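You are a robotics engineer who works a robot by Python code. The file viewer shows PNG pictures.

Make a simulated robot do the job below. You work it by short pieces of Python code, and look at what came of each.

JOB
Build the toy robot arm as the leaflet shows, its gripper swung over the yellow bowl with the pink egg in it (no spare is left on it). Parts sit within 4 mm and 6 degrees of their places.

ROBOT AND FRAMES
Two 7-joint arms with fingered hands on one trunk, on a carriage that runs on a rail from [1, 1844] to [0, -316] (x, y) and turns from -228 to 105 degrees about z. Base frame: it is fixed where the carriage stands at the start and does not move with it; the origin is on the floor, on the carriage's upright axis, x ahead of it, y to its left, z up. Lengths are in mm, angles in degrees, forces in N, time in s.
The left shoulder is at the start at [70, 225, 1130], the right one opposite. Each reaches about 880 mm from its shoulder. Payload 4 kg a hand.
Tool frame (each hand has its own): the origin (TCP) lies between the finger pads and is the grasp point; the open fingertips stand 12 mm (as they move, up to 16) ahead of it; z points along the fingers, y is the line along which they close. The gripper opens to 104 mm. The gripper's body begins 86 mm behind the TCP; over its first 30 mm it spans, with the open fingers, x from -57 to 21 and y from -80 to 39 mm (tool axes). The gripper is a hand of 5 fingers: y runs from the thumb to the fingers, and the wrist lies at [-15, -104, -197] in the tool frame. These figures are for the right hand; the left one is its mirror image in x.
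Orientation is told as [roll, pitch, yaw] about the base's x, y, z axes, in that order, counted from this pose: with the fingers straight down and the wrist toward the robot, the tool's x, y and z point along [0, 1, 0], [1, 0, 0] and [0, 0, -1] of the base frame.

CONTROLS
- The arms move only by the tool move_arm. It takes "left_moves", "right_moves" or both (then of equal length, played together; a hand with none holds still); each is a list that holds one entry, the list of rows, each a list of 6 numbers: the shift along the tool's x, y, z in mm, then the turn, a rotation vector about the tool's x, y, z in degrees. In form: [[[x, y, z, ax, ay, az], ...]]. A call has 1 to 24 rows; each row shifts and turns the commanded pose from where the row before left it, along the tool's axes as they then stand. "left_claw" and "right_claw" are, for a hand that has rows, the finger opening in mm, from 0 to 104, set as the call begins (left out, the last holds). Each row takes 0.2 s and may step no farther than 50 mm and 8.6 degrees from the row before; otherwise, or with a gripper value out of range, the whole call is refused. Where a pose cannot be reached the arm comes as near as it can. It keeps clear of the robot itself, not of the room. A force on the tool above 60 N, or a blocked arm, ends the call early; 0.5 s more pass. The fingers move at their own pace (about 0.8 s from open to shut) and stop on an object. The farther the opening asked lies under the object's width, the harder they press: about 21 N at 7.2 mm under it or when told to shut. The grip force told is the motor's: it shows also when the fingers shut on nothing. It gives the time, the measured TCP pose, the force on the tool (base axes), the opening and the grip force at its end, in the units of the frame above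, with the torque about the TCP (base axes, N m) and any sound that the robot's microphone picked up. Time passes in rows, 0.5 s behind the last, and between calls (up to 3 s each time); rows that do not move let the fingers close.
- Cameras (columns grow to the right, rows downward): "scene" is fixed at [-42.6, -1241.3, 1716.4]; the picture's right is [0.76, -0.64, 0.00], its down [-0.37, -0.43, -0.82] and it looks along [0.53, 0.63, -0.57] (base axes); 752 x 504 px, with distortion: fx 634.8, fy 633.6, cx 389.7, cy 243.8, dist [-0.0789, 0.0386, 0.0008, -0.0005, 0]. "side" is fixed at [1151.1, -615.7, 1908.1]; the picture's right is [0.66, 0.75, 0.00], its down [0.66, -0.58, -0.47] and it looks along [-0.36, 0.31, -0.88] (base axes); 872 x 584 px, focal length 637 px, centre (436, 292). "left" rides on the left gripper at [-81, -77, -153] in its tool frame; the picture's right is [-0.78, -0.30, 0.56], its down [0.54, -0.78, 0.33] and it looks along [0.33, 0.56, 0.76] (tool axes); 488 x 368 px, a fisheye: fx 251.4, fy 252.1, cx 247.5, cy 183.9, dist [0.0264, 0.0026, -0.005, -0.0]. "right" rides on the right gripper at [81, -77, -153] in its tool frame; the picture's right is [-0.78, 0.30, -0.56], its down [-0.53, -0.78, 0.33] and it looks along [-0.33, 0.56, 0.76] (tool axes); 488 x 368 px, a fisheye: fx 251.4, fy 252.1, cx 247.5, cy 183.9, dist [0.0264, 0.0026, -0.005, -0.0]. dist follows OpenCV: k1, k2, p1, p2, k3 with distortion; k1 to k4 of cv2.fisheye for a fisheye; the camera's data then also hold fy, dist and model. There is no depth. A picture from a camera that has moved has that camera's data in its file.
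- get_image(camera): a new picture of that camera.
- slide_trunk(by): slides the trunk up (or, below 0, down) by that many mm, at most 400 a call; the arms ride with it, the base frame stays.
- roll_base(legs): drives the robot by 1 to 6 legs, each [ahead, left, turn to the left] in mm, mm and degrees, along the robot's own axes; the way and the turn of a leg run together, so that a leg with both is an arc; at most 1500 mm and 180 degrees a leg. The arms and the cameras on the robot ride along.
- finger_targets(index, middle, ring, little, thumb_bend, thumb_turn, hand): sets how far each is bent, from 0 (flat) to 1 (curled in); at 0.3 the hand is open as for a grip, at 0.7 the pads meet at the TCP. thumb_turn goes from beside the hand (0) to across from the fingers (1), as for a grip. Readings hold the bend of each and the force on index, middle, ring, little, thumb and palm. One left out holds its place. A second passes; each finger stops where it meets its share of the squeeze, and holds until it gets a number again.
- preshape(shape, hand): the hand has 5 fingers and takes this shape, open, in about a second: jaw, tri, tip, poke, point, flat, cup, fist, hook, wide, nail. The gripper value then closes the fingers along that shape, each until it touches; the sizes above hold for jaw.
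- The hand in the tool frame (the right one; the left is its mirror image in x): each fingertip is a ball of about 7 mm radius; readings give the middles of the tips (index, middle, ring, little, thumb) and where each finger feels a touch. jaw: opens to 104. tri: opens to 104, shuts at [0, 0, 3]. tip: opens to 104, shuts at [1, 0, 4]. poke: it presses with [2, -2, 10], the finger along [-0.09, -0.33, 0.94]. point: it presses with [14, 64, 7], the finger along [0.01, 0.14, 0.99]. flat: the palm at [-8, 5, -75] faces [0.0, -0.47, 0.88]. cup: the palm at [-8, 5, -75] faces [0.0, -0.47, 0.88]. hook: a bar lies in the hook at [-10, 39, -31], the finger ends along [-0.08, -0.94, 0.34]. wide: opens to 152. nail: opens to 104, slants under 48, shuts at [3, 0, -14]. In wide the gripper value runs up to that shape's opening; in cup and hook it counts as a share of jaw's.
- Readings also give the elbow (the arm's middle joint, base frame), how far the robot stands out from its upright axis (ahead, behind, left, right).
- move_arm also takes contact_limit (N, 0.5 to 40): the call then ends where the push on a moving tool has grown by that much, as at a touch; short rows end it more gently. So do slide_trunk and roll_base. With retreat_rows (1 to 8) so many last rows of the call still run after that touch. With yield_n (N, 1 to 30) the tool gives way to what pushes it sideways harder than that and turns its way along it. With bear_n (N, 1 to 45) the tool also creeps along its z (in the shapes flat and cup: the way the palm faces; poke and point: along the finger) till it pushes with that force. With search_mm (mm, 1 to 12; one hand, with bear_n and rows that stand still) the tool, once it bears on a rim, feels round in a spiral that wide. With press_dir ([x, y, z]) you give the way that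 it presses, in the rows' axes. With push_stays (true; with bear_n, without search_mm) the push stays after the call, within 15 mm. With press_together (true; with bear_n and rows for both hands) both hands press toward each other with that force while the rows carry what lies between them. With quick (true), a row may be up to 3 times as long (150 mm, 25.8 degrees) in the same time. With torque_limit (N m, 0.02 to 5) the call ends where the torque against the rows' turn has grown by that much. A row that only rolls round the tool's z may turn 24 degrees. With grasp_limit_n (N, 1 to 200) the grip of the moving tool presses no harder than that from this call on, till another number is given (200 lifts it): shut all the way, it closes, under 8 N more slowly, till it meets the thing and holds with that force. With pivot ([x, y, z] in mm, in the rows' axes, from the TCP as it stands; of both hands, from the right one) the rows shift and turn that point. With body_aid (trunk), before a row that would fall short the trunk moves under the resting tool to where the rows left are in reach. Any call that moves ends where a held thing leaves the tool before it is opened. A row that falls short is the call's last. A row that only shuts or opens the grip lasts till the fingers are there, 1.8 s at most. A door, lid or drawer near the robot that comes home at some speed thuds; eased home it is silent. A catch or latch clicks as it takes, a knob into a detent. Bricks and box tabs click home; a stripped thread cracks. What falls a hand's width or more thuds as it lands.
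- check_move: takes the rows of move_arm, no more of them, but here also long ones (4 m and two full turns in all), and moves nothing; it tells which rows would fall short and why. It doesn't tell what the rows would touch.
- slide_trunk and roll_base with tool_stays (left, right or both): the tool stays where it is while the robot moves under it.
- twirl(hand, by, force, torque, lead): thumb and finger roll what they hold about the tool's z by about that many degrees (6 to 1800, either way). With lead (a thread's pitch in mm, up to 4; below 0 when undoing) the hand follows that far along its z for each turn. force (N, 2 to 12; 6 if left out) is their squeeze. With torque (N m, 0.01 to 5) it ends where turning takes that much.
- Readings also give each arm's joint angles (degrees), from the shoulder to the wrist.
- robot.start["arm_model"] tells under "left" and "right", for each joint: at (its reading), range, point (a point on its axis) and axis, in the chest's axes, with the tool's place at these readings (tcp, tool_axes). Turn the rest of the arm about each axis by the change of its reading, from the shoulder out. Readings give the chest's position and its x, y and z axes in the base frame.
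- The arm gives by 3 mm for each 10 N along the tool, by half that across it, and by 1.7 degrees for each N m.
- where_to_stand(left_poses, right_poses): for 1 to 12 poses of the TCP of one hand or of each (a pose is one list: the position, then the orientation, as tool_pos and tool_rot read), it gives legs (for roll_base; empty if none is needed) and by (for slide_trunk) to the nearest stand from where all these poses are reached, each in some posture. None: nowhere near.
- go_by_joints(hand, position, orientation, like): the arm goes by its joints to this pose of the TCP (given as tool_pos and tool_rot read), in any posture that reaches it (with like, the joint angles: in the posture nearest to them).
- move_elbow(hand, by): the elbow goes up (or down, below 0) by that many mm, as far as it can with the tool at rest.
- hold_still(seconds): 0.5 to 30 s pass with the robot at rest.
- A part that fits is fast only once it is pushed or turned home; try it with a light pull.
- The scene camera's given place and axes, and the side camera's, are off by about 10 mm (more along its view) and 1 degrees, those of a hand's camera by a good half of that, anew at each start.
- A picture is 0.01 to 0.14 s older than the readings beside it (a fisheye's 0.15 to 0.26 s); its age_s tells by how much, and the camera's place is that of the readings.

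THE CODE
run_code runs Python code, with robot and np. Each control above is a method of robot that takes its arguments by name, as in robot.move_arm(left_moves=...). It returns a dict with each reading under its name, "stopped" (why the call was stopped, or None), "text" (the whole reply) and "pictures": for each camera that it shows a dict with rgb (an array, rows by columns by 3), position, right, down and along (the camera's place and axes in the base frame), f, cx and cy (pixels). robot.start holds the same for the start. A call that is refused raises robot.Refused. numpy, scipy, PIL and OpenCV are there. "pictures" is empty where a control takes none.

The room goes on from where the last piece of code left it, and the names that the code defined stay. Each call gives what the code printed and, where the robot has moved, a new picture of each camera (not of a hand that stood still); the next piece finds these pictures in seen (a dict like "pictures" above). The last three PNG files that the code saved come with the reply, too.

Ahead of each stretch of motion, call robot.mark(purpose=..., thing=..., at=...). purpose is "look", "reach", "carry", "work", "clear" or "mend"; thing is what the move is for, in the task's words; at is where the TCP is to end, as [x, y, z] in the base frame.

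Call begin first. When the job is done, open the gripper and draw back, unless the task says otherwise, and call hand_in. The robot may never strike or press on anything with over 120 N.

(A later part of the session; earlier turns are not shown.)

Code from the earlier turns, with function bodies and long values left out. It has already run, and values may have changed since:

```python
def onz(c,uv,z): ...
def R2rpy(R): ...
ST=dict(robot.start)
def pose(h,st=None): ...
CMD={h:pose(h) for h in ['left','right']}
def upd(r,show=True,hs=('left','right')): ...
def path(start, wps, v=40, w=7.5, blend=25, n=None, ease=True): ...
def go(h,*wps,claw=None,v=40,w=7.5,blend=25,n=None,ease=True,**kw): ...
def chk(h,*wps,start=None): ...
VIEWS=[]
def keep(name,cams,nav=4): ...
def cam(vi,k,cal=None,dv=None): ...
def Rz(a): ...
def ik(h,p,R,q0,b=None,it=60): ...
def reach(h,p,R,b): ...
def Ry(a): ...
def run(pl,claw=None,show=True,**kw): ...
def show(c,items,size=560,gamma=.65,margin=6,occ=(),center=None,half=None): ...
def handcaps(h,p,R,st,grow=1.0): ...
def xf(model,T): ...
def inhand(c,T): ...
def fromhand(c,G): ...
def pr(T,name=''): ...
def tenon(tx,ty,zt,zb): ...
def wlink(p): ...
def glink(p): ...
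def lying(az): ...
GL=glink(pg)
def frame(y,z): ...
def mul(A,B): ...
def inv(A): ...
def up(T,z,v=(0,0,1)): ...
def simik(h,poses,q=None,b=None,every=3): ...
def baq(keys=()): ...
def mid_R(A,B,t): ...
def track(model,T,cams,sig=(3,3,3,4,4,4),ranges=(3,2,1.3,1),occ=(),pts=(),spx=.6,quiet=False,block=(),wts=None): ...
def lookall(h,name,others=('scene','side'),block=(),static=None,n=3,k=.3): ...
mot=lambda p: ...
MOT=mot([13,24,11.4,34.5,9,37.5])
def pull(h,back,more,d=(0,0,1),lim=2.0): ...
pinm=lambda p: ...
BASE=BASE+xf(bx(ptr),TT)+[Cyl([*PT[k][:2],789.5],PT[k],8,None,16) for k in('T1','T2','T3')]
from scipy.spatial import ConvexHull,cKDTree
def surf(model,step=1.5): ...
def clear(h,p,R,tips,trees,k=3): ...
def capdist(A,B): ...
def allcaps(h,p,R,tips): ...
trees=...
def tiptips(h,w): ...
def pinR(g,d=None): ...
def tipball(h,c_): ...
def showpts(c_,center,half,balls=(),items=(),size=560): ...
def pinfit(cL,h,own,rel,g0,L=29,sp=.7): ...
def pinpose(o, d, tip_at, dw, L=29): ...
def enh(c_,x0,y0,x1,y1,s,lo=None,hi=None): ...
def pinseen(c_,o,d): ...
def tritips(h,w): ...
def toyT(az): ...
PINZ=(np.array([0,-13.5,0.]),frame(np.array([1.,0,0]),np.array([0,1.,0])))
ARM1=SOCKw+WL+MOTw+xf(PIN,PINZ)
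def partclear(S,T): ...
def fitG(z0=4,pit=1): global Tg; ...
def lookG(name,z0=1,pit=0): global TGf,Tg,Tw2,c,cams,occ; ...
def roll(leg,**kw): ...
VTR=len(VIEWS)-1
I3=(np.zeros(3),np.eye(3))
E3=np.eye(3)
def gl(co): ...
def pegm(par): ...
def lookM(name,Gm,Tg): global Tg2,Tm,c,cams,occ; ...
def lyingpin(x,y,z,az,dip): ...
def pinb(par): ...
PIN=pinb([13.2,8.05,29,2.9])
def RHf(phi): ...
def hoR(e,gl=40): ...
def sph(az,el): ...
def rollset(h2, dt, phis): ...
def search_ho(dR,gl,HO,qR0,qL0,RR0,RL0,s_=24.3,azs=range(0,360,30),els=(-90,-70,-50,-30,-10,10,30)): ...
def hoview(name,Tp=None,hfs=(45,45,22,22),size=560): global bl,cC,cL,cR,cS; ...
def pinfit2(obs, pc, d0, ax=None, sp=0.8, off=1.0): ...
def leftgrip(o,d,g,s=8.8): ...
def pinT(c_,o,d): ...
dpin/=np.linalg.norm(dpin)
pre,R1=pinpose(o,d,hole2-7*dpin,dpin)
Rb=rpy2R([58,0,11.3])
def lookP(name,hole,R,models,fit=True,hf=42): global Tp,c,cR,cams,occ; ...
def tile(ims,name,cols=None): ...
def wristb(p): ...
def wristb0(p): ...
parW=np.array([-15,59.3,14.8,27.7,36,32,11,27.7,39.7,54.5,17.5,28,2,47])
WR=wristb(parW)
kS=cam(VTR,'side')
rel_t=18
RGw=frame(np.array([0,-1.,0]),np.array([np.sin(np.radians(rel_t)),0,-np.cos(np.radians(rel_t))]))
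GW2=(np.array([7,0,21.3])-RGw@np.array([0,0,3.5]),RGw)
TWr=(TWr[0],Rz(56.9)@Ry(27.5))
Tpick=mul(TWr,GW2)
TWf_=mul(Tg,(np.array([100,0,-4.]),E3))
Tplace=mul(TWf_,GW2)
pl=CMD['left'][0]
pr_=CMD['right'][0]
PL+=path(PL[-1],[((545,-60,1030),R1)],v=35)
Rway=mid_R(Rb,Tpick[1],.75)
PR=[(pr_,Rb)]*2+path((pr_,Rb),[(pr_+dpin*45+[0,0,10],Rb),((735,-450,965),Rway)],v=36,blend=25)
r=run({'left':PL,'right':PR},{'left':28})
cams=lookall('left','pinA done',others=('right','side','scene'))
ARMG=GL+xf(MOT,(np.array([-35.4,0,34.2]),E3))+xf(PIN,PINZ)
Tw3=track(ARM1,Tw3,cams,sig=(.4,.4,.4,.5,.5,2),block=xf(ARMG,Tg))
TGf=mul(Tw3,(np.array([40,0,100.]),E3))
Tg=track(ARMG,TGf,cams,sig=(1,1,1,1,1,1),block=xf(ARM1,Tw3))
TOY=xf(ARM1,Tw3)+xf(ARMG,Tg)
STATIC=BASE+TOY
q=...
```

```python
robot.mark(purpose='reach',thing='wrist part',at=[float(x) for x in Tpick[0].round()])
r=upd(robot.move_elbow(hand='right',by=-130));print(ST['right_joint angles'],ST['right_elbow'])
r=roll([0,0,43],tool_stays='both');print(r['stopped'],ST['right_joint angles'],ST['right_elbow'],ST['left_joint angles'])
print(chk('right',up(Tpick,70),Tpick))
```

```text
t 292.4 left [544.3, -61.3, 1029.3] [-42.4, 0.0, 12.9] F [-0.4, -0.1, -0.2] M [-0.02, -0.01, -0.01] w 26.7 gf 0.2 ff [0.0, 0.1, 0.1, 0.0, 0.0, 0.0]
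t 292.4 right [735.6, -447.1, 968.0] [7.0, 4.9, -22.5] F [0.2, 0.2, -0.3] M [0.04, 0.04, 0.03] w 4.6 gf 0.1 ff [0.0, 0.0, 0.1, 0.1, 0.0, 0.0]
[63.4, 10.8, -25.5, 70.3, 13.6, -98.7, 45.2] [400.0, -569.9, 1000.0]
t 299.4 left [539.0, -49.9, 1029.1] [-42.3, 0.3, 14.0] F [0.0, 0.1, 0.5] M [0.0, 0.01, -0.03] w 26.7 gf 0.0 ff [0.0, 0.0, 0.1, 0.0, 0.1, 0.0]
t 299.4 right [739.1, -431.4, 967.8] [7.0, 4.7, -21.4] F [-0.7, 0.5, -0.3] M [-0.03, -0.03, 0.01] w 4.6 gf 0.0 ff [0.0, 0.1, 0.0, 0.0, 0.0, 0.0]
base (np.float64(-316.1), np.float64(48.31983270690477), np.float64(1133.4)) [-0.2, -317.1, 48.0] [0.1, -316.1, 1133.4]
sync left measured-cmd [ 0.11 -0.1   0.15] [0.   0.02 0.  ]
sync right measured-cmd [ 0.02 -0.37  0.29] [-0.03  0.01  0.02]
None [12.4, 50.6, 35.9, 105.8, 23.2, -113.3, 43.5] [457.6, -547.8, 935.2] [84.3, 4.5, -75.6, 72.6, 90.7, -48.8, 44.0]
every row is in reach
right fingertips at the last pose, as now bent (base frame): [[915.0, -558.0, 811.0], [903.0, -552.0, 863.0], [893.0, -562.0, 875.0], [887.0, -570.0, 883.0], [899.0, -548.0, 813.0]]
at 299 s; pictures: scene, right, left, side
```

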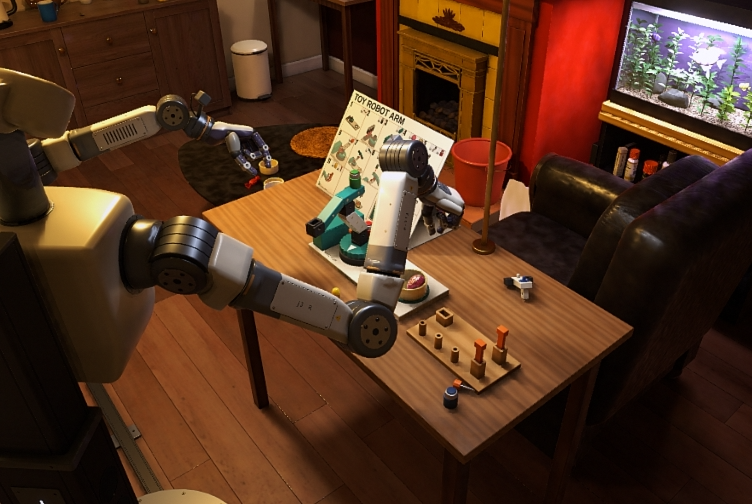

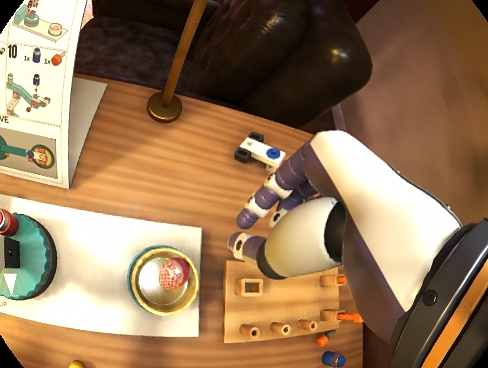

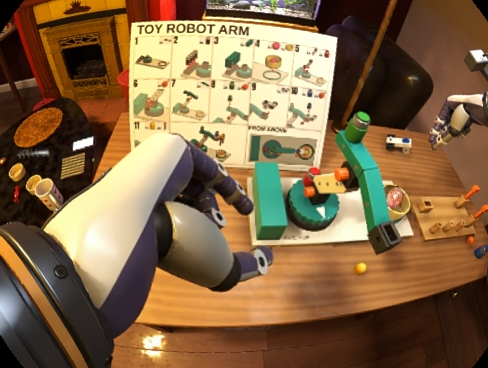

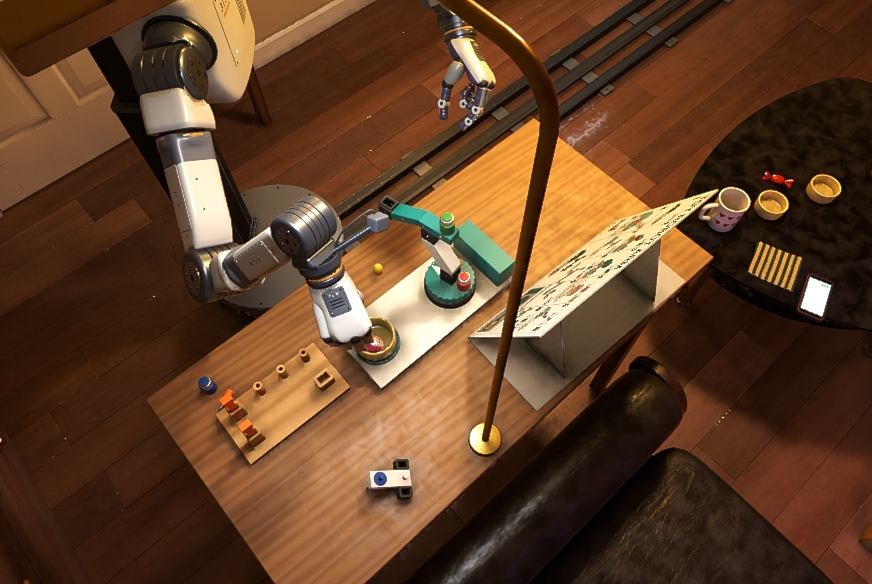

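```python
upd(robot.preshape(shape='tri',hand='right'),False)
zt=Tpick[1][:,2]
wr=[(Tpick[0]-zt*60+[-15,5,0],Tpick[1])]
PR=path(CMD['right'],wr,v=38);PR+=path(PR[-1],[(Tpick[0]-zt*30,Tpick[1])],v=12)
simik('right',PR)
r=run({'right':PR},{'right':46});print(ST['right_joint angles'],ST['right_elbow'])
cams=lookall('right','wrist above',others=('scene','side'),static=STATIC+xf(wristb0(parW),TWr));c=cams[0];VWA=len(VIEWS)-1
occ=handcaps('right',c['tp'],c['tR'],ST,2)
TW2=track(wristb0(parW),TWr,[c],sig=(2,2,1,1,1,1),occ=occ);pr(TW2)
tile([show(c,[(wristb0(parW),TW2)],size=900,margin=12)],'a.png')
```

```text
[ 755. -443.  959.] [-14.  69.  39. 102.  44. -98.  62.] e 0 elbow [ 448. -636. 1024.] wrist [ 660. -439. 1161.]
[ 834. -496.  911.] [ -7.  84.  11.  79.  51. -81.  66.] e 0 elbow [ 478. -627. 1100.] wrist [ 747. -454. 1113.]
[ 898. -539.  874.] [ 38.  69. -16.  52.  28. -80.  50.] e 0 elbow [ 512. -552. 1042.] wrist [ 820. -467. 1071.]
[ 908. -547.  848.] [ 40.  66. -18.  45.  27. -75.  48.] e 0 elbow [ 516. -538. 1036.] wrist [ 831. -475. 1045.]
[ 910. -548.  844.] [ 41.  66. -19.  44.  26. -74.  48.] e 0 elbow [ 517. -536. 1035.] wrist [ 832. -476. 1041.]
t 303.9 right [910.4, -548.9, 846.1] [-9.4, -0.1, -33.2] F [-0.1, -0.4, -0.1] M [0.01, -0.05, -0.03] w 44.2 gf 0.0 ff [0.0, 0.0, 0.0, 0.0, 0.1, 0.1]
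[39.0, 57.1, 5.9, 43.6, 6.1, -76.6, 38.2] [514.7, -506.0, 1002.3]
reloc2 [ 0.44 -0.58 -2.39  0.03  0.19 -0.29] n 1975 scores [172, 172, 172, 172, 172]
seen-cmd [ 0.81 -2.19 -0.47]
track [ 0.77 -0.33  0.02 -0.62 -1.37  0.9 ] +- [0.16 0.2  0.38 0.36 0.27 0.18] n/med [(434, 0.26)]
 [ 899.   -566.75  795.32] [-1.68 27.27 57.03]
at 304 s; pictures: scene, right, side, a.png
```

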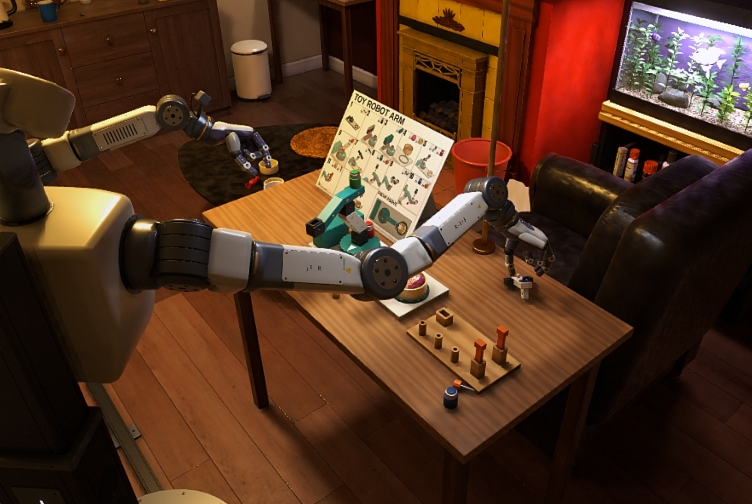

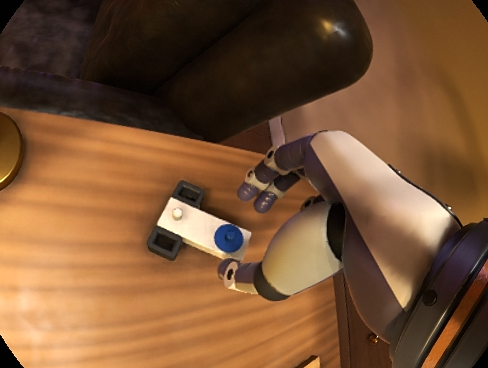

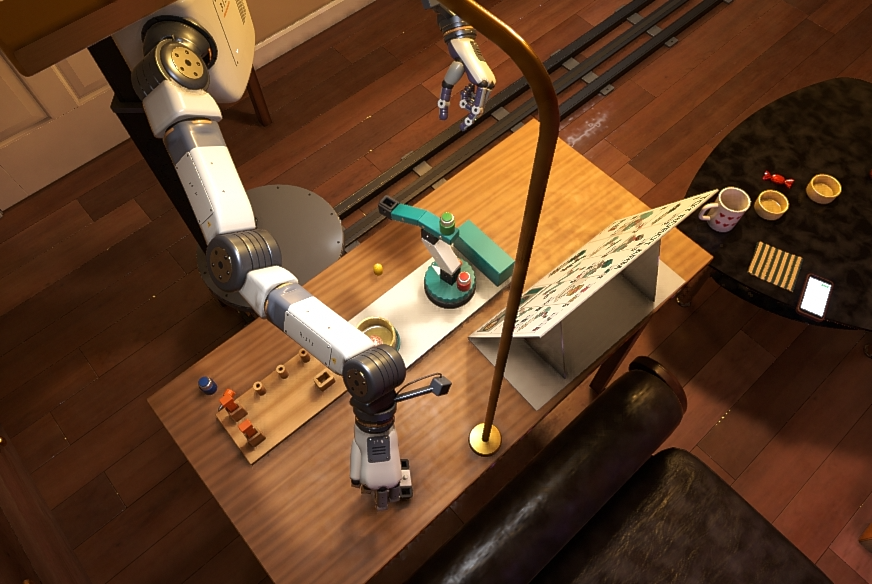

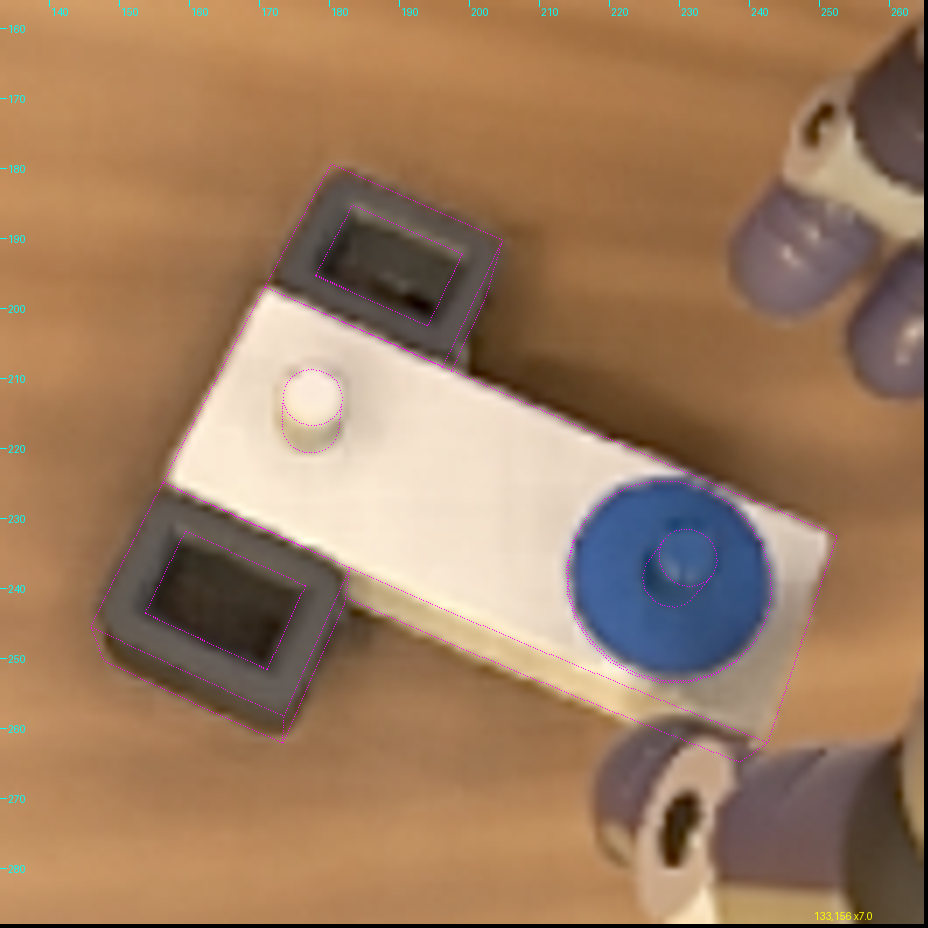

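```python
TW2=(TW2[0],Rz(57)@Ry(27.4));Tpick=mul(TW2,GW2)
p=CMD['right'][0]+(Tpick[0]-c['tp'])+np.array([0,0,-.7])
r=go('right',(p,Tpick[1]),v=11,contact_limit=4)
cams=lookall('right','wrist at',others=('scene','side'),static=STATIC+xf(wristb0(parW),TW2));c=cams[0]
def tips3(h,c_): return np.array(ST[h+'_fingertips'],float)[[0,1,4]]@c_['tR'].T+c_['tp']
bl=tips3('right',c);print((bl-TW2[0])@TW2[1])
tile([showpts(k,Tpick[0],hf,bl,[(wristb0(parW),TW2)],size=800) for k,hf in zip(cams[:2],(75,28))],'a.png')
```

```text
t 305.6 right [908.6, -552.3, 815.0] [-9.4, -0.1, -33.2] F [-0.3, -0.2, 0.2] M [0.0, 0.0, 0.04] w 44.2 gf 0.0 ff [0.0, 0.0, 0.0, 0.1, 0.0, 0.0]
reloc2 [ 1.7  -1.77 -0.95  0.07  0.06 -0.16] n 2097 scores [152, 119, 104, 76, 75]
seen-cmd [ 2.84 -3.69  0.06]
[[ 15.31 -33.17  22.27]
 [ -1.04 -32.47  17.6 ]
 [  6.9   27.98  22.06]]
at 306 s; pictures: scene, right, side, a.png
```

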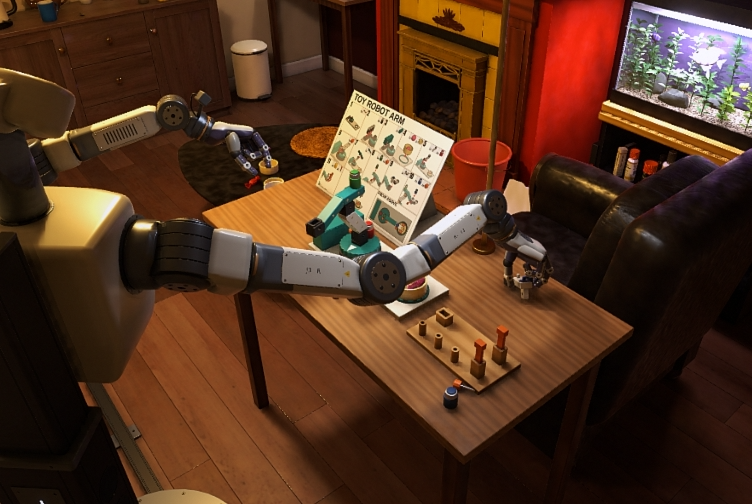

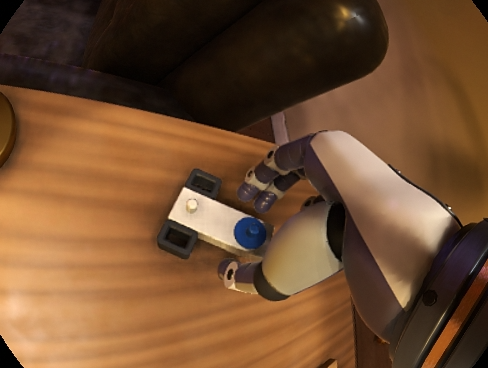

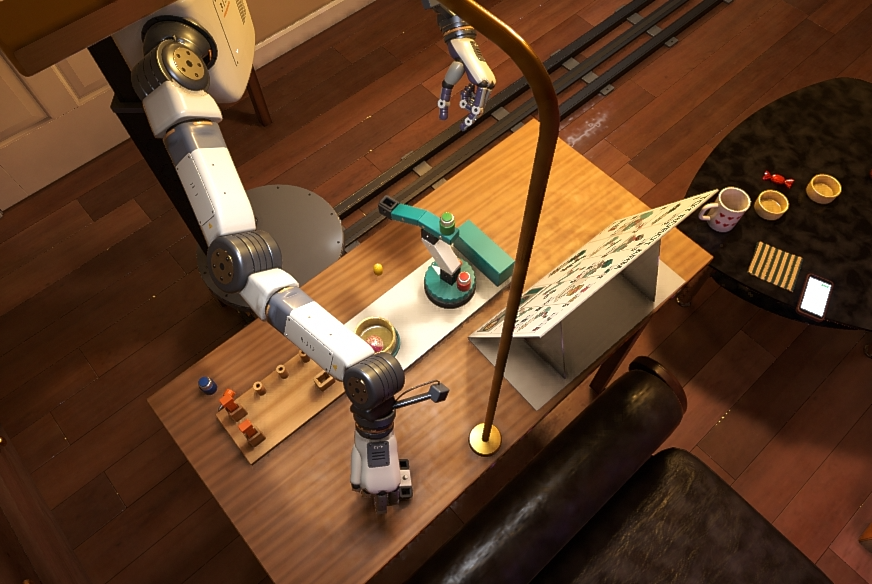

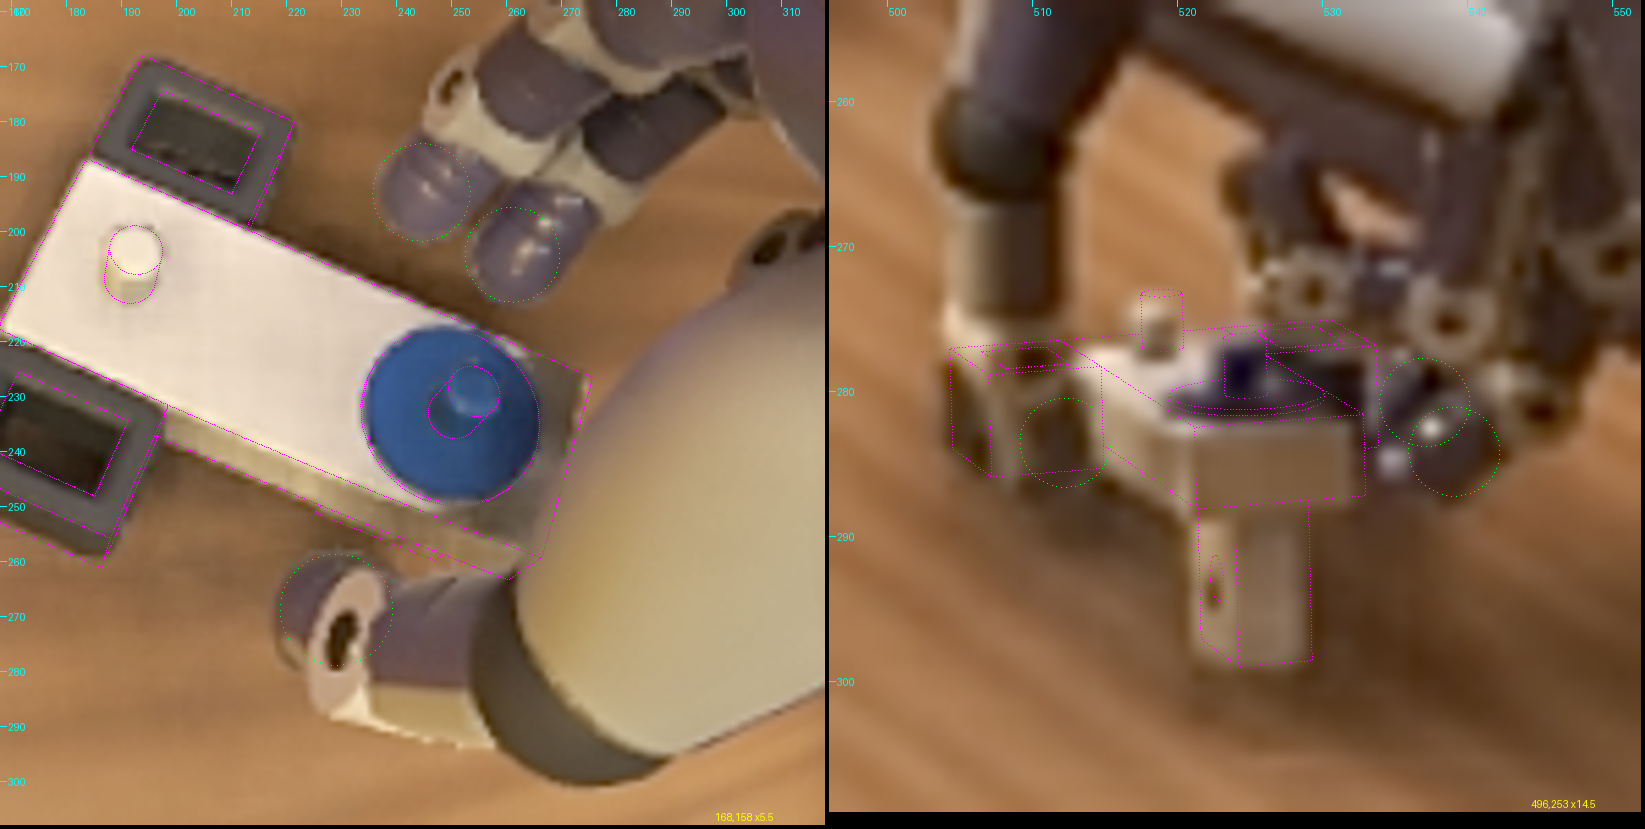

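```python
p,R=CMD['right'];p=p+TW2[1]@np.array([0,2.3,.6])
r=run({'right':[(p,R)]*5},{'right':0},grasp_limit_n=22)
print(ST['right_fingertips'],r.get('right_touch'))
keep('wrist gripped',['right','scene','side']);vi=len(VIEWS)-1;c=cam(vi,'right');occ=handcaps('right',c['tp'],c['tR'],ST,2)
T_=(c['tp']+(TW2[0]-cams[0]['tp']-TW2[1]@np.array([0,2.3,.6])),TW2[1])
TW3=track(wristb0(parW),T_,[c],sig=(2,2,1.5,3,3,3),occ=occ,ranges=(4,3,2,1.3,1));Gin=inhand(c,TW3);print(inv(Gin),GW2)
TWf_=mul(Tg,(np.array([100,0,-4.]),E3));Tplace=mul(TWf_,inv(Gin));print(Tplace[0],R2rpy(Tplace[1]))
p,R=CMD['right']
wr=[(p+[-25,0,70],R),((720,-450,975),mid_R(R,Tplace[1],.4)),((575,-310,1030),mid_R(R,Tplace[1],.9)),up(Tplace,58)]
PR=path(CMD['right'],wr,v=40,blend=30);PR+=path(PR[-1],[up(Tplace,34)],v=11);simik('right',PR+[Tplace])
WRs=surf(WR,2.5)
for b in PR[::2]: print(b[0].round(),partclear(WRs,mul(b,Gin)),clear('right',*b,tritips('right',24),trees,1)['toy'],capdist(allcaps('left',*CMD['left'],tiptips('left',27)),allcaps('right',*b,tritips('right',24)))[0])
print(chk('right',*wr,Tplace))
tile([show(c,[(wristb0(parW),TW3)],size=800,margin=12)],'a.png')
```

```text
t 307.1 right [906.3, -550.4, 816.4] [-9.4, -0.1, -33.2] F [0.0, -0.3, -1.0] M [-0.04, 0.01, -0.03] w 21.4 gf 20.9 ff [9.0, 10.4, 0.1, 0.0, 19.5, 0.1]
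[[8.5, 18.2, 3.8], [-7.4, 18.6, 4.1], [-23.2, -7.1, -59.4], [-36.7, -7.8, -65.5], [1.5, -18.7, 4.1]] [[8.7, 13.6, 4.1], [-8.7, 13.9, 4.3], None, None, [-0.5, -14.1, 2.3]]
track [ 0.43  0.05  1.21 -2.07 -1.27 -0.15] +- [0.17 0.21 0.39 0.38 0.24 0.18] n/med [(415, 0.32)]
(array([ 5.75, -0.56, 23.9 ]), array([[ 0.95,  0.02,  0.32],
       [ 0.01, -1.  ,  0.04],
       [ 0.33, -0.03, -0.95]])) (array([ 5.92,  0.  , 24.63]), array([[ 0.95,  0.  ,  0.31],
       [ 0.  , -1.  ,  0.  ],
       [ 0.31,  0.  , -0.95]]))
[ 555.56 -234.94  972.84] [ 17.81   2.38 102.21]
[ 898. -549.  836.] [ 32.  57.   9.  49.   8. -78.  40.] e 0 elbow [ 505. -520.  990.] wrist [ 820. -478. 1034.]
[ 845. -527.  905.] [ 13.  63.  21.  74.  24. -91.  35.] e 0 elbow [ 478. -580.  996.] wrist [ 762. -480. 1107.]
[ 782. -488.  940.] [-10.  68.  40.  91.  46. -92.  27.] e 0 elbow [ 449. -630. 1015.] wrist [ 702. -486. 1149.]
[ 720. -449.  974.] [-26.  69.  55. 100.  66. -93.  17.] e 0 elbow [ 433. -655. 1033.] wrist [ 660. -488. 1186.]
[ 673. -404.  993.] [-31.  71.  59. 103.  83. -93.   5.] e 0 elbow [ 434. -660. 1049.] wrist [ 647. -476. 1203.]
[ 627. -360. 1010.] [-31.  75.  58. 104.  98. -92.  -6.] e 0 elbow [ 446. -655. 1068.] wrist [ 643. -449. 1215.]
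[ 581. -315. 1027.] [-28.  82.  50. 104. 114. -90. -18.] e 0 elbow [ 466. -641. 1100.] wrist [ 642. -404. 1223.]
[ 556. -235. 1031.] [-31. 101.  38. 100. 134. -76. -34.] e 0 elbow [ 497. -595. 1190.] wrist [ 649. -314. 1218.]
[ 556. -235. 1010.] [-33. 100.  37. 101. 133. -73. -35.] e 0 elbow [ 498. -596. 1184.] wrist [ 649. -314. 1198.]
[ 556. -235.  973.] [-35. 100.  33. 102. 132. -69. -38.] e 0 elbow [ 498. -596. 1179.] wrist [ 649. -314. 1160.]
[ 898. -549.  836.] {'toy': 320.9, 'base': 127.4, 'tt': 298.7, 'fing': 184.1} [(242.7, 'wrist')] (452.7, 'idxD', 'wrist')
[ 866. -540.  893.] {'toy': 296.4, 'base': 110.3, 'tt': 274.1, 'fing': 162.3} [(221.5, 'cam')] (437.4, 'idxD', 'cam')
[ 824. -514.  916.] {'toy': 256.0, 'base': 92.7, 'tt': 234.1, 'fing': 151.1} [(184.5, 'cam')] (390.8, 'idxD', 'cam')
[ 782. -488.  940.] {'toy': 222.2, 'base': 111.7, 'tt': 209.5, 'fing': 156.8} [(168.9, 'cam')] (359.4, 'idxD', 'cam')
[ 739. -462.  964.] {'toy': 191.8, 'base': 134.2, 'tt': 191.2, 'fing': 178.2} [(179.2, 'cam')] (343.8, 'idxD', 'cam')
[ 703. -434.  981.] {'toy': 149.9, 'base': 149.9, 'tt': 171.6, 'fing': 209.6} [(178.7, 'idxP')] (339.1, 'idxD', 'cam')
[ 673. -404.  993.] {'toy': 114.2, 'base': 161.1, 'tt': 166.0, 'fing': 243.4} [(137.6, 'idxP')] (332.6, 'idxD', 'idxP')
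[ 642. -375. 1005.] {'toy': 84.7, 'base': 172.6, 'tt': 176.1, 'fing': 278.2} [(101.3, 'idxP')] (285.8, 'idxD', 'idxP')
[ 612. -345. 1016.] {'toy': 64.4, 'base': 184.5, 'tt': 187.8, 'fing': 314.0} [(78.8, 'idxM')] (243.8, 'idxD', 'idxP')
[ 581. -315. 1027.] {'toy': 59.6, 'base': 198.5, 'tt': 189.2, 'fing': 348.8} [(66.2, 'midM')] (206.8, 'thD', 'idxP')
[ 559. -250. 1031.] {'toy': 32.6, 'base': 190.1, 'tt': 182.9, 'fing': 406.0} [(55.1, 'midD')] (140.1, 'thD', 'midP')
[ 556. -235. 1026.] {'toy': 28.1, 'base': 179.4, 'tt': 179.1, 'fing': 417.6} [(51.4, 'midD')] (123.5, 'thD', 'midP')
[ 556. -235. 1010.] {'toy': 12.3, 'base': 167.3, 'tt': 165.2, 'fing': 412.7} [(35.7, 'midD')] (121.9, 'thD', 'midP')
every row is in reach
right fingertips at the last pose, as now bent (base frame): [[542.0, -220.0, 972.0], [558.0, -217.0, 967.0], [596.0, -232.0, 1023.0], [610.0, -230.0, 1026.0], [558.0, -255.0, 972.0]]
at 307 s; pictures: scene, right, side, a.png
```

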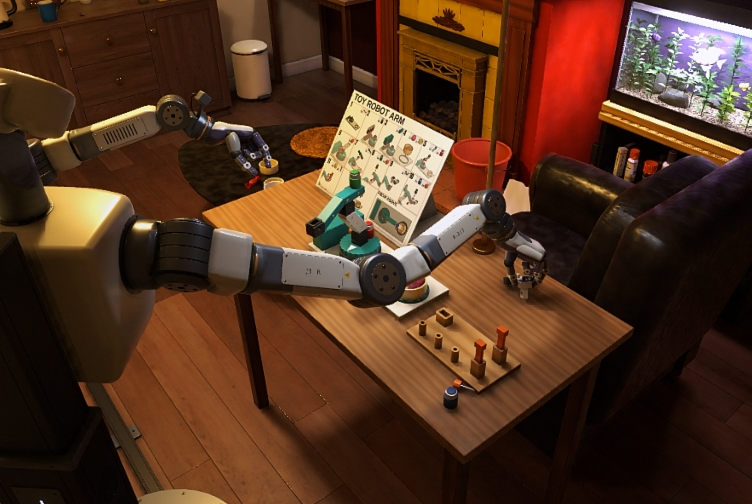

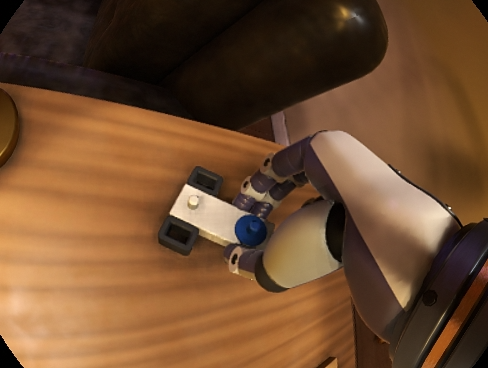

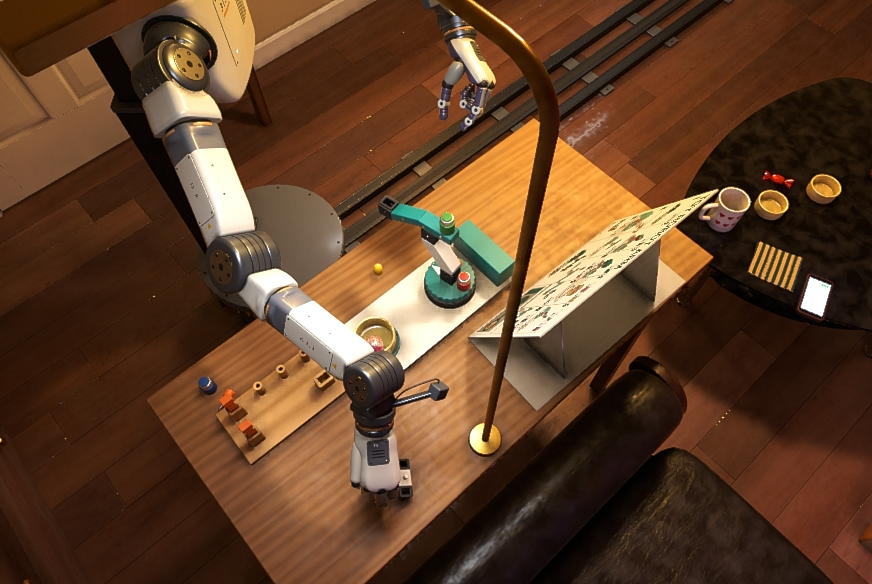

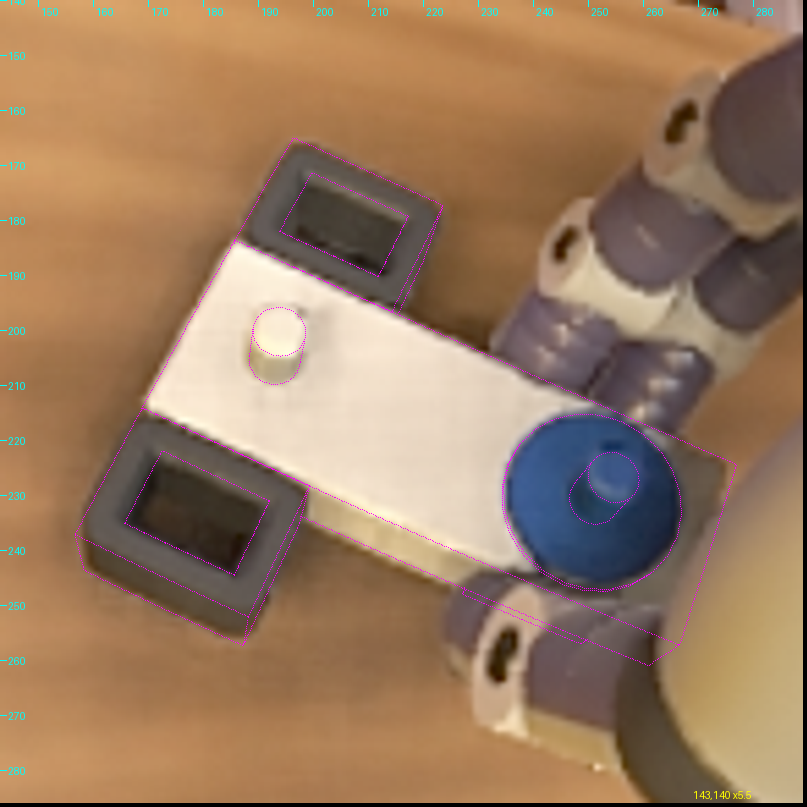

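```python
robot.mark(purpose='carry',thing='wrist part',at=[float(x) for x in Tplace[0].round()])
p,R=CMD['right']
wr=[(p+[-20,0,60],R),((745,-455,945),mid_R(R,Tplace[1],.25))]
r=go('right',*wr,v=38,blend=30);print(ST['right_joint angles'],ST['right_elbow'])
r=roll([0,0,-41],tool_stays='both');print(r['stopped'],ST['right_joint angles'],ST['right_elbow'],ST['left_joint angles'],ST['right_finger forces'])
wr=[((590,-320,1025),mid_R(CMD['right'][1],Tplace[1],.85)),up(Tplace,58)]
PR=path(CMD['right'],wr,v=40,blend=30);PR+=path(PR[-1],[up(Tplace,34)],v=11);simik('right',PR+[Tplace])
print(chk('right',*wr,Tplace))
```

```text
t 309.3 right [744.9, -455.2, 946.6] [-4.7, 7.1, 0.0] F [-1.0, 0.5, 0.0] M [-0.02, 0.01, 0.0] w 20.6 gf 20.7 ff [10.4, 9.9, 0.0, 0.0, 20.2, 0.0]
[4.5, 55.9, 37.1, 100.6, 33.3, -106.3, 22.5] [449.0, -584.4, 952.7]
t 315.5 left [539.1, -50.0, 1029.5] [-42.3, 0.1, 13.8] F [-0.6, 0.1, -0.1] M [-0.05, -0.02, 0.0] w 26.7 gf 0.0 ff [0.1, 0.1, 0.0, 0.0, 0.0, 0.1]
t 315.5 right [744.8, -455.3, 946.7] [-4.7, 7.0, 0.4] F [0.3, 1.3, -0.5] M [-0.05, 0.03, 0.0] w 20.6 gf 20.2 ff [10.4, 9.8, 0.1, 0.0, 20.2, 0.0]
base (np.float64(-317.4), np.float64(7.31333668248279), np.float64(1135.7)) [0.9, -315.9, 7.2] [0.2, -317.4, 1135.7]
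sync left measured-cmd [ 0.2  -0.56 -0.02] [ 0.02 -0.   -0.03]
sync right measured-cmd [-0.32 -0.43 -0.46] [ 0.01 -0.01 -0.03]
None [63.9, 16.8, -28.9, 67.2, 22.0, -94.7, 21.2] [408.6, -578.2, 1006.6] [78.2, 68.5, -70.6, 114.0, 79.1, -46.6, 69.4] [10.4, 9.8, 0.1, 0.0, 20.2, 0.0]
[ 737. -449.  950.] [ 65.  19. -32.  69.  28. -95.  20.] e 0 elbow [ 410. -591. 1012.] wrist [ 660. -457. 1160.]
[ 697. -414.  970.] [ 69.  25. -41.  73.  52. -92.  11.] e 0 elbow [ 410. -626. 1037.] wrist [ 645. -463. 1182.]
[ 657. -379.  991.] [ 75.  28. -50.  73.  75. -90.  -2.] e 0 elbow [ 414. -639. 1068.] wrist [ 643. -457. 1200.]
[ 618. -344. 1011.] [ 81.  27. -59.  70.  95. -89. -18.] e 0 elbow [ 422. -632. 1100.] wrist [ 648. -435. 1213.]
[ 576. -287. 1027.] [ 87.  20. -68.  64. 111. -92. -33.] e 0 elbow [ 434. -589. 1128.] wrist [ 652. -373. 1220.]
[ 556. -235. 1026.] [ 90.  13. -73.  58. 117. -92. -39.] e 0 elbow [ 438. -544. 1139.] wrist [ 649. -314. 1214.]
[ 556. -235. 1007.] [ 88.  13. -75.  59. 117. -90. -41.] e 0 elbow [ 438. -547. 1132.] wrist [ 649. -314. 1194.]
[ 556. -235.  973.] [ 85.  14. -75.  60. 116. -87. -42.] e 0 elbow [ 437. -550. 1113.] wrist [ 649. -314. 1160.]
every row is in reach
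right fingertips at the last pose, as now bent (base frame): [[542.0, -219.0, 971.0], [559.0, -216.0, 965.0], [598.0, -227.0, 1027.0], [611.0, -225.0, 1028.0], [558.0, -253.0, 971.0]]
at 316 s; pictures: scene, right, side
```

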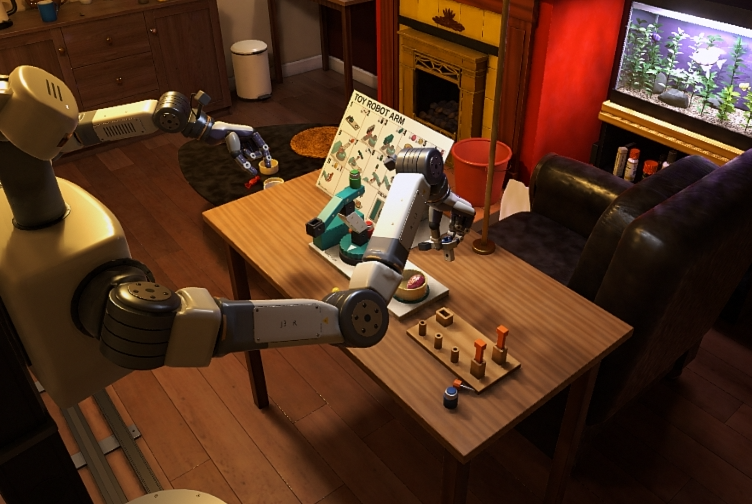

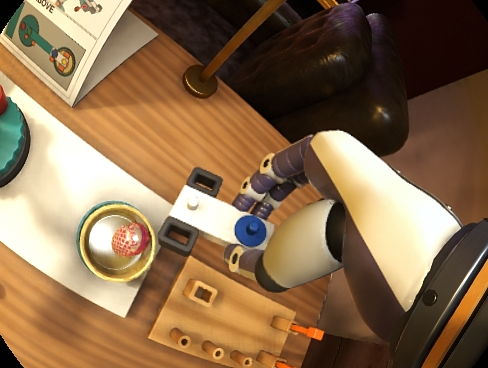

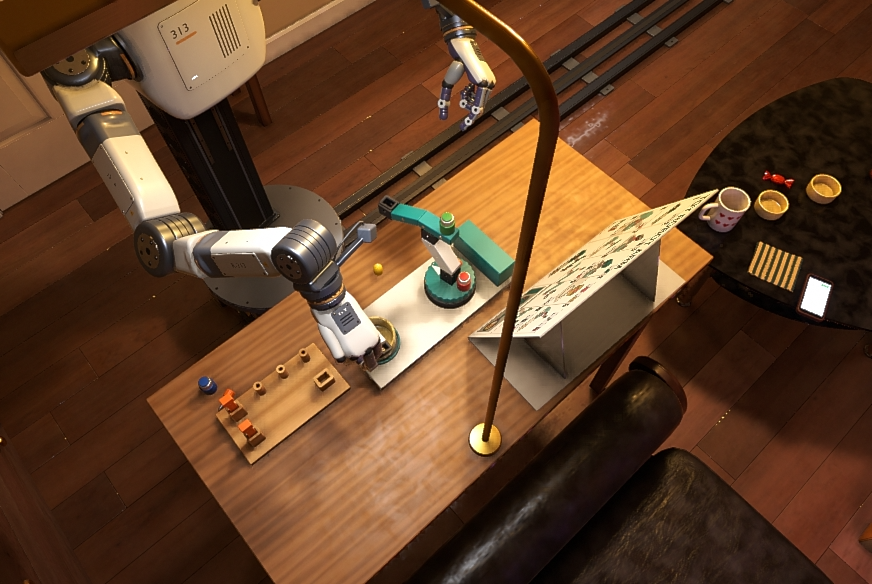

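```python
r=run({'right':PR});print(ST['right_joint angles'])
W0=wristb0(parW)
def lookW(name,Tw_guess=None,sig=(2,2,2,3,3,3)):
    global cams,c,occ,Tw_,Tg,TWf_
    cams=lookall('right',name,others=('left','side','scene'),block=xf(WR,Tw_guess or mul(CMD['right'],Gin)));c=cams[0]
    occ=handcaps('right',c['tp'],c['tR'],ST,2)+handcaps('left',*pose('left'),ST,4)
    Tw_=track(W0,Tw_guess or fromhand(c,Gin),cams[:3],sig=sig,occ=occ,block=xf(GL,Tg))
    Tg=track(ARMG,Tg,cams[:3],sig=(.5,.5,.5,.6,.6,.6),occ=occ,block=xf(WR,Tw_));pr(Tg)
    TWf_=mul(Tg,(np.array([100,0,-4.]),E3));rel=mul(inv(TWf_),Tw_);pr(rel)
    tile([show(k,[(W0,Tw_),(GL,Tg,(0,255,0))],size=640,center=TWf_[0]+TWf_[1]@[15,0,25],half=hf) for k,hf in zip(cams[:3],(75,50,40))],'a.png')
lookW('wrist over')
```

```text
t 319.6 right [555.1, -234.3, 1006.4] [17.9, 2.4, 102.0] F [0.3, -0.5, 0.2] M [0.0, 0.0, 0.0] w 20.6 gf 21.1 ff [10.1, 9.8, 0.1, 0.0, 19.9, 0.0]
[81.7, 10.5, -60.1, 58.4, 104.6, -96.7, -37.7]
reloc2 [ 0.64  0.32  0.52 -0.01 -0.08  0.14] n 410 scores [30, 28, 28, 28, 27]
reloc2 [-0.18 -0.92 -1.02  0.16  0.08 -0.01] n 795 scores [381, 380, 380, 380, 380]
seen-cmd [0.52 0.44 0.52]
track [ 0.34 -1.41 -0.39 -2.98 -0.94  0.37] +- [0.1  0.11 0.17 0.2  0.21 0.1 ] n/med [(394, 0.34), (245, 0.28), (7, 0.57)]
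track [-0.06  0.13 -0.02  0.1   0.03  0.07] +- [0.08 0.13 0.08 0.19 0.09 0.09] n/med [(46, 0.45), (440, 0.41), (442, 0.28)]
 [ 659.77 -214.96  955.14] [   0.42    1.19 -168.75]
 [-1.35  1.42 34.09] [3.23 0.26 0.29]
at 320 s; pictures: scene, right, side, a.png
```

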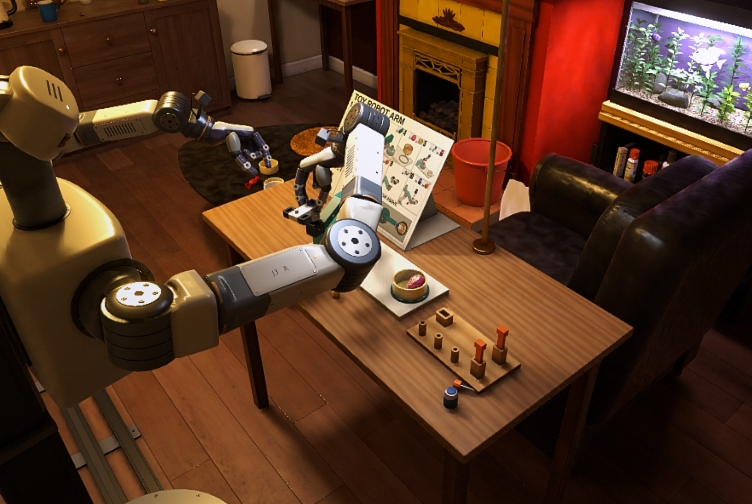

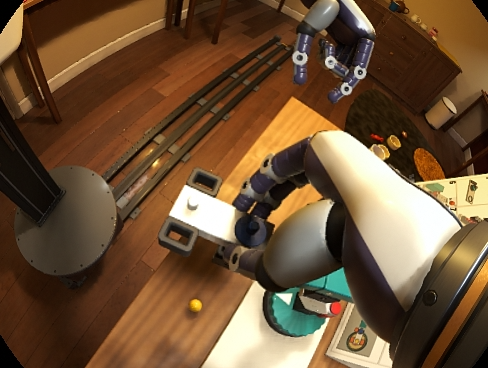

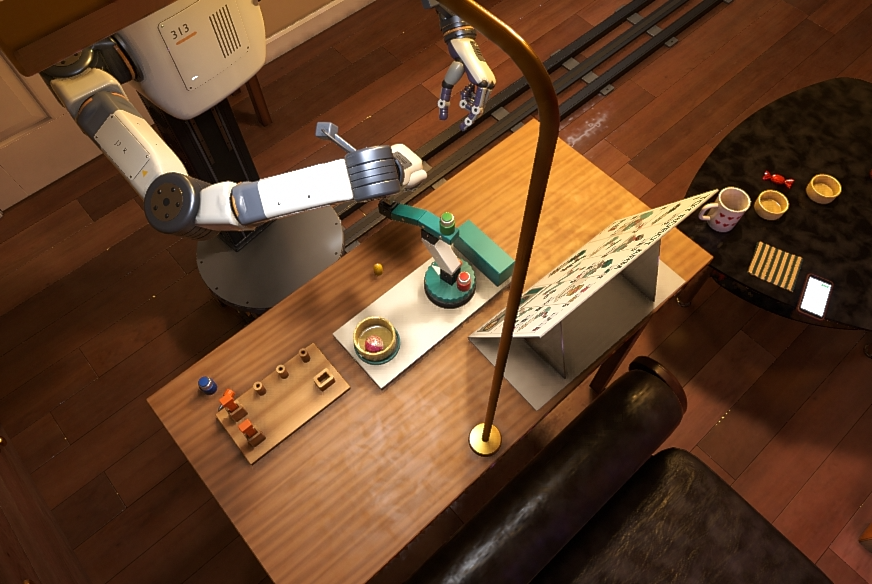

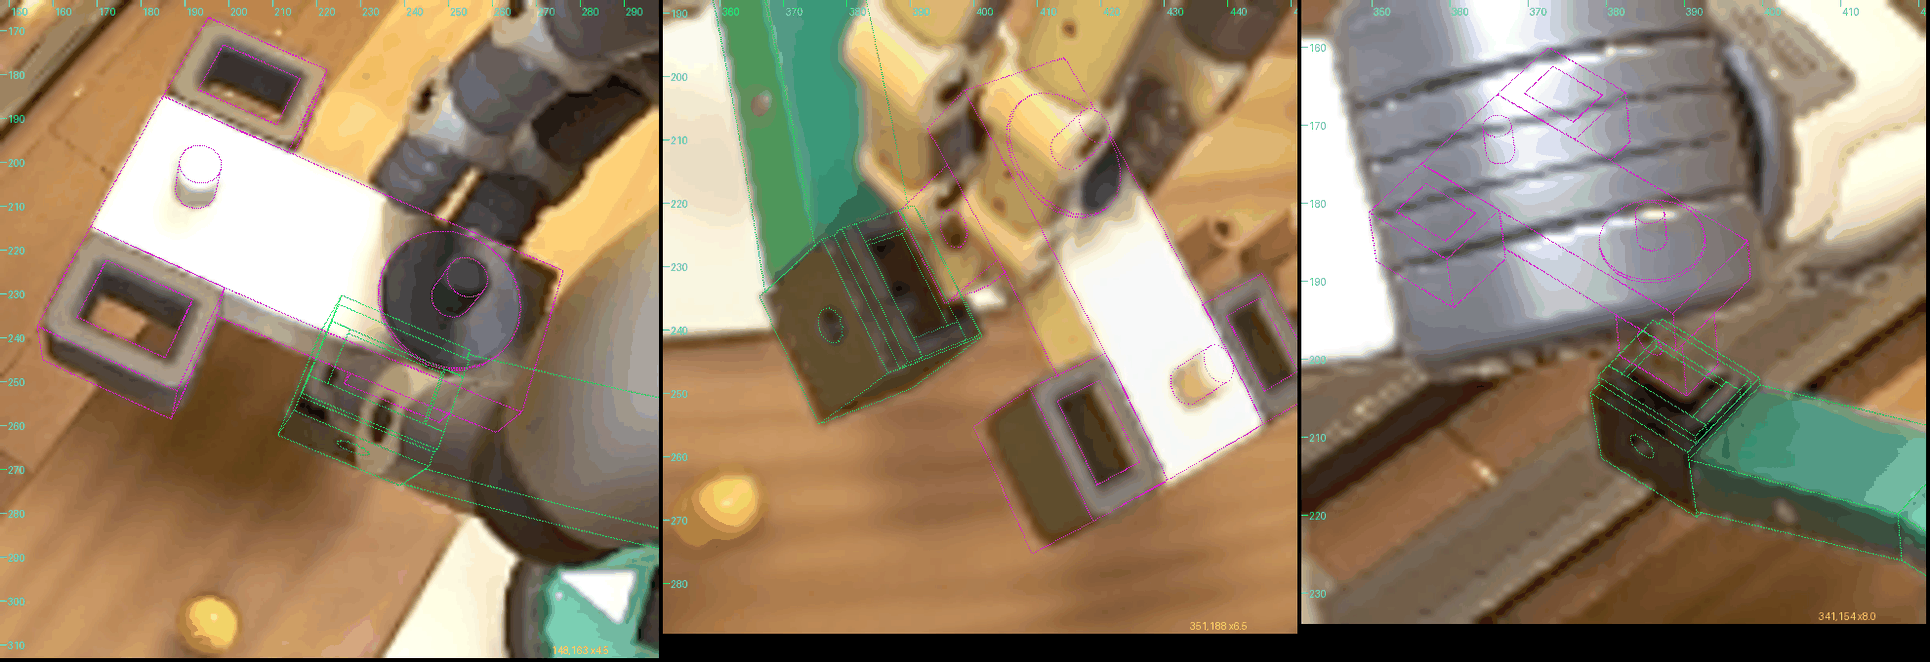

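```python
Ta_=track(W0,Tw_,[cams[1],cams[3]],sig=(2,2,2,3,3,3),occ=occ,block=xf(GL,Tg));pr(mul(inv(TWf_),Ta_))
Tb_=track(W0,Tw_,[cams[0]],sig=(2,2,2,3,3,3),occ=occ);pr(mul(inv(TWf_),Tb_))
tile([show(k,[(W0,Ta_),(GL,Tg,(0,255,0))],size=800,center=TWf_[0]+TWf_[1]@[15,0,30],half=hf) for k,hf in zip([cams[1],cams[3]],(45,32))],'a.png')
```

```text
track [-0.26 -1.54 -1.01 -0.56  0.01 -0.19] +- [0.12 0.2  0.19 0.23 0.23 0.18] n/med [(283, 0.24), (263, 0.35)]
 [-0.77  2.87 33.09] [3.77 0.13 0.11]
track [-0.01  0.69 -0.23  1.26  0.25  0.1 ] +- [0.17 0.23 0.39 0.32 0.35 0.13] n/med [(412, 0.36)]
 [-1.47  0.74 33.86] [1.94 0.27 0.36]
at 320 s; pictures: a.png
```

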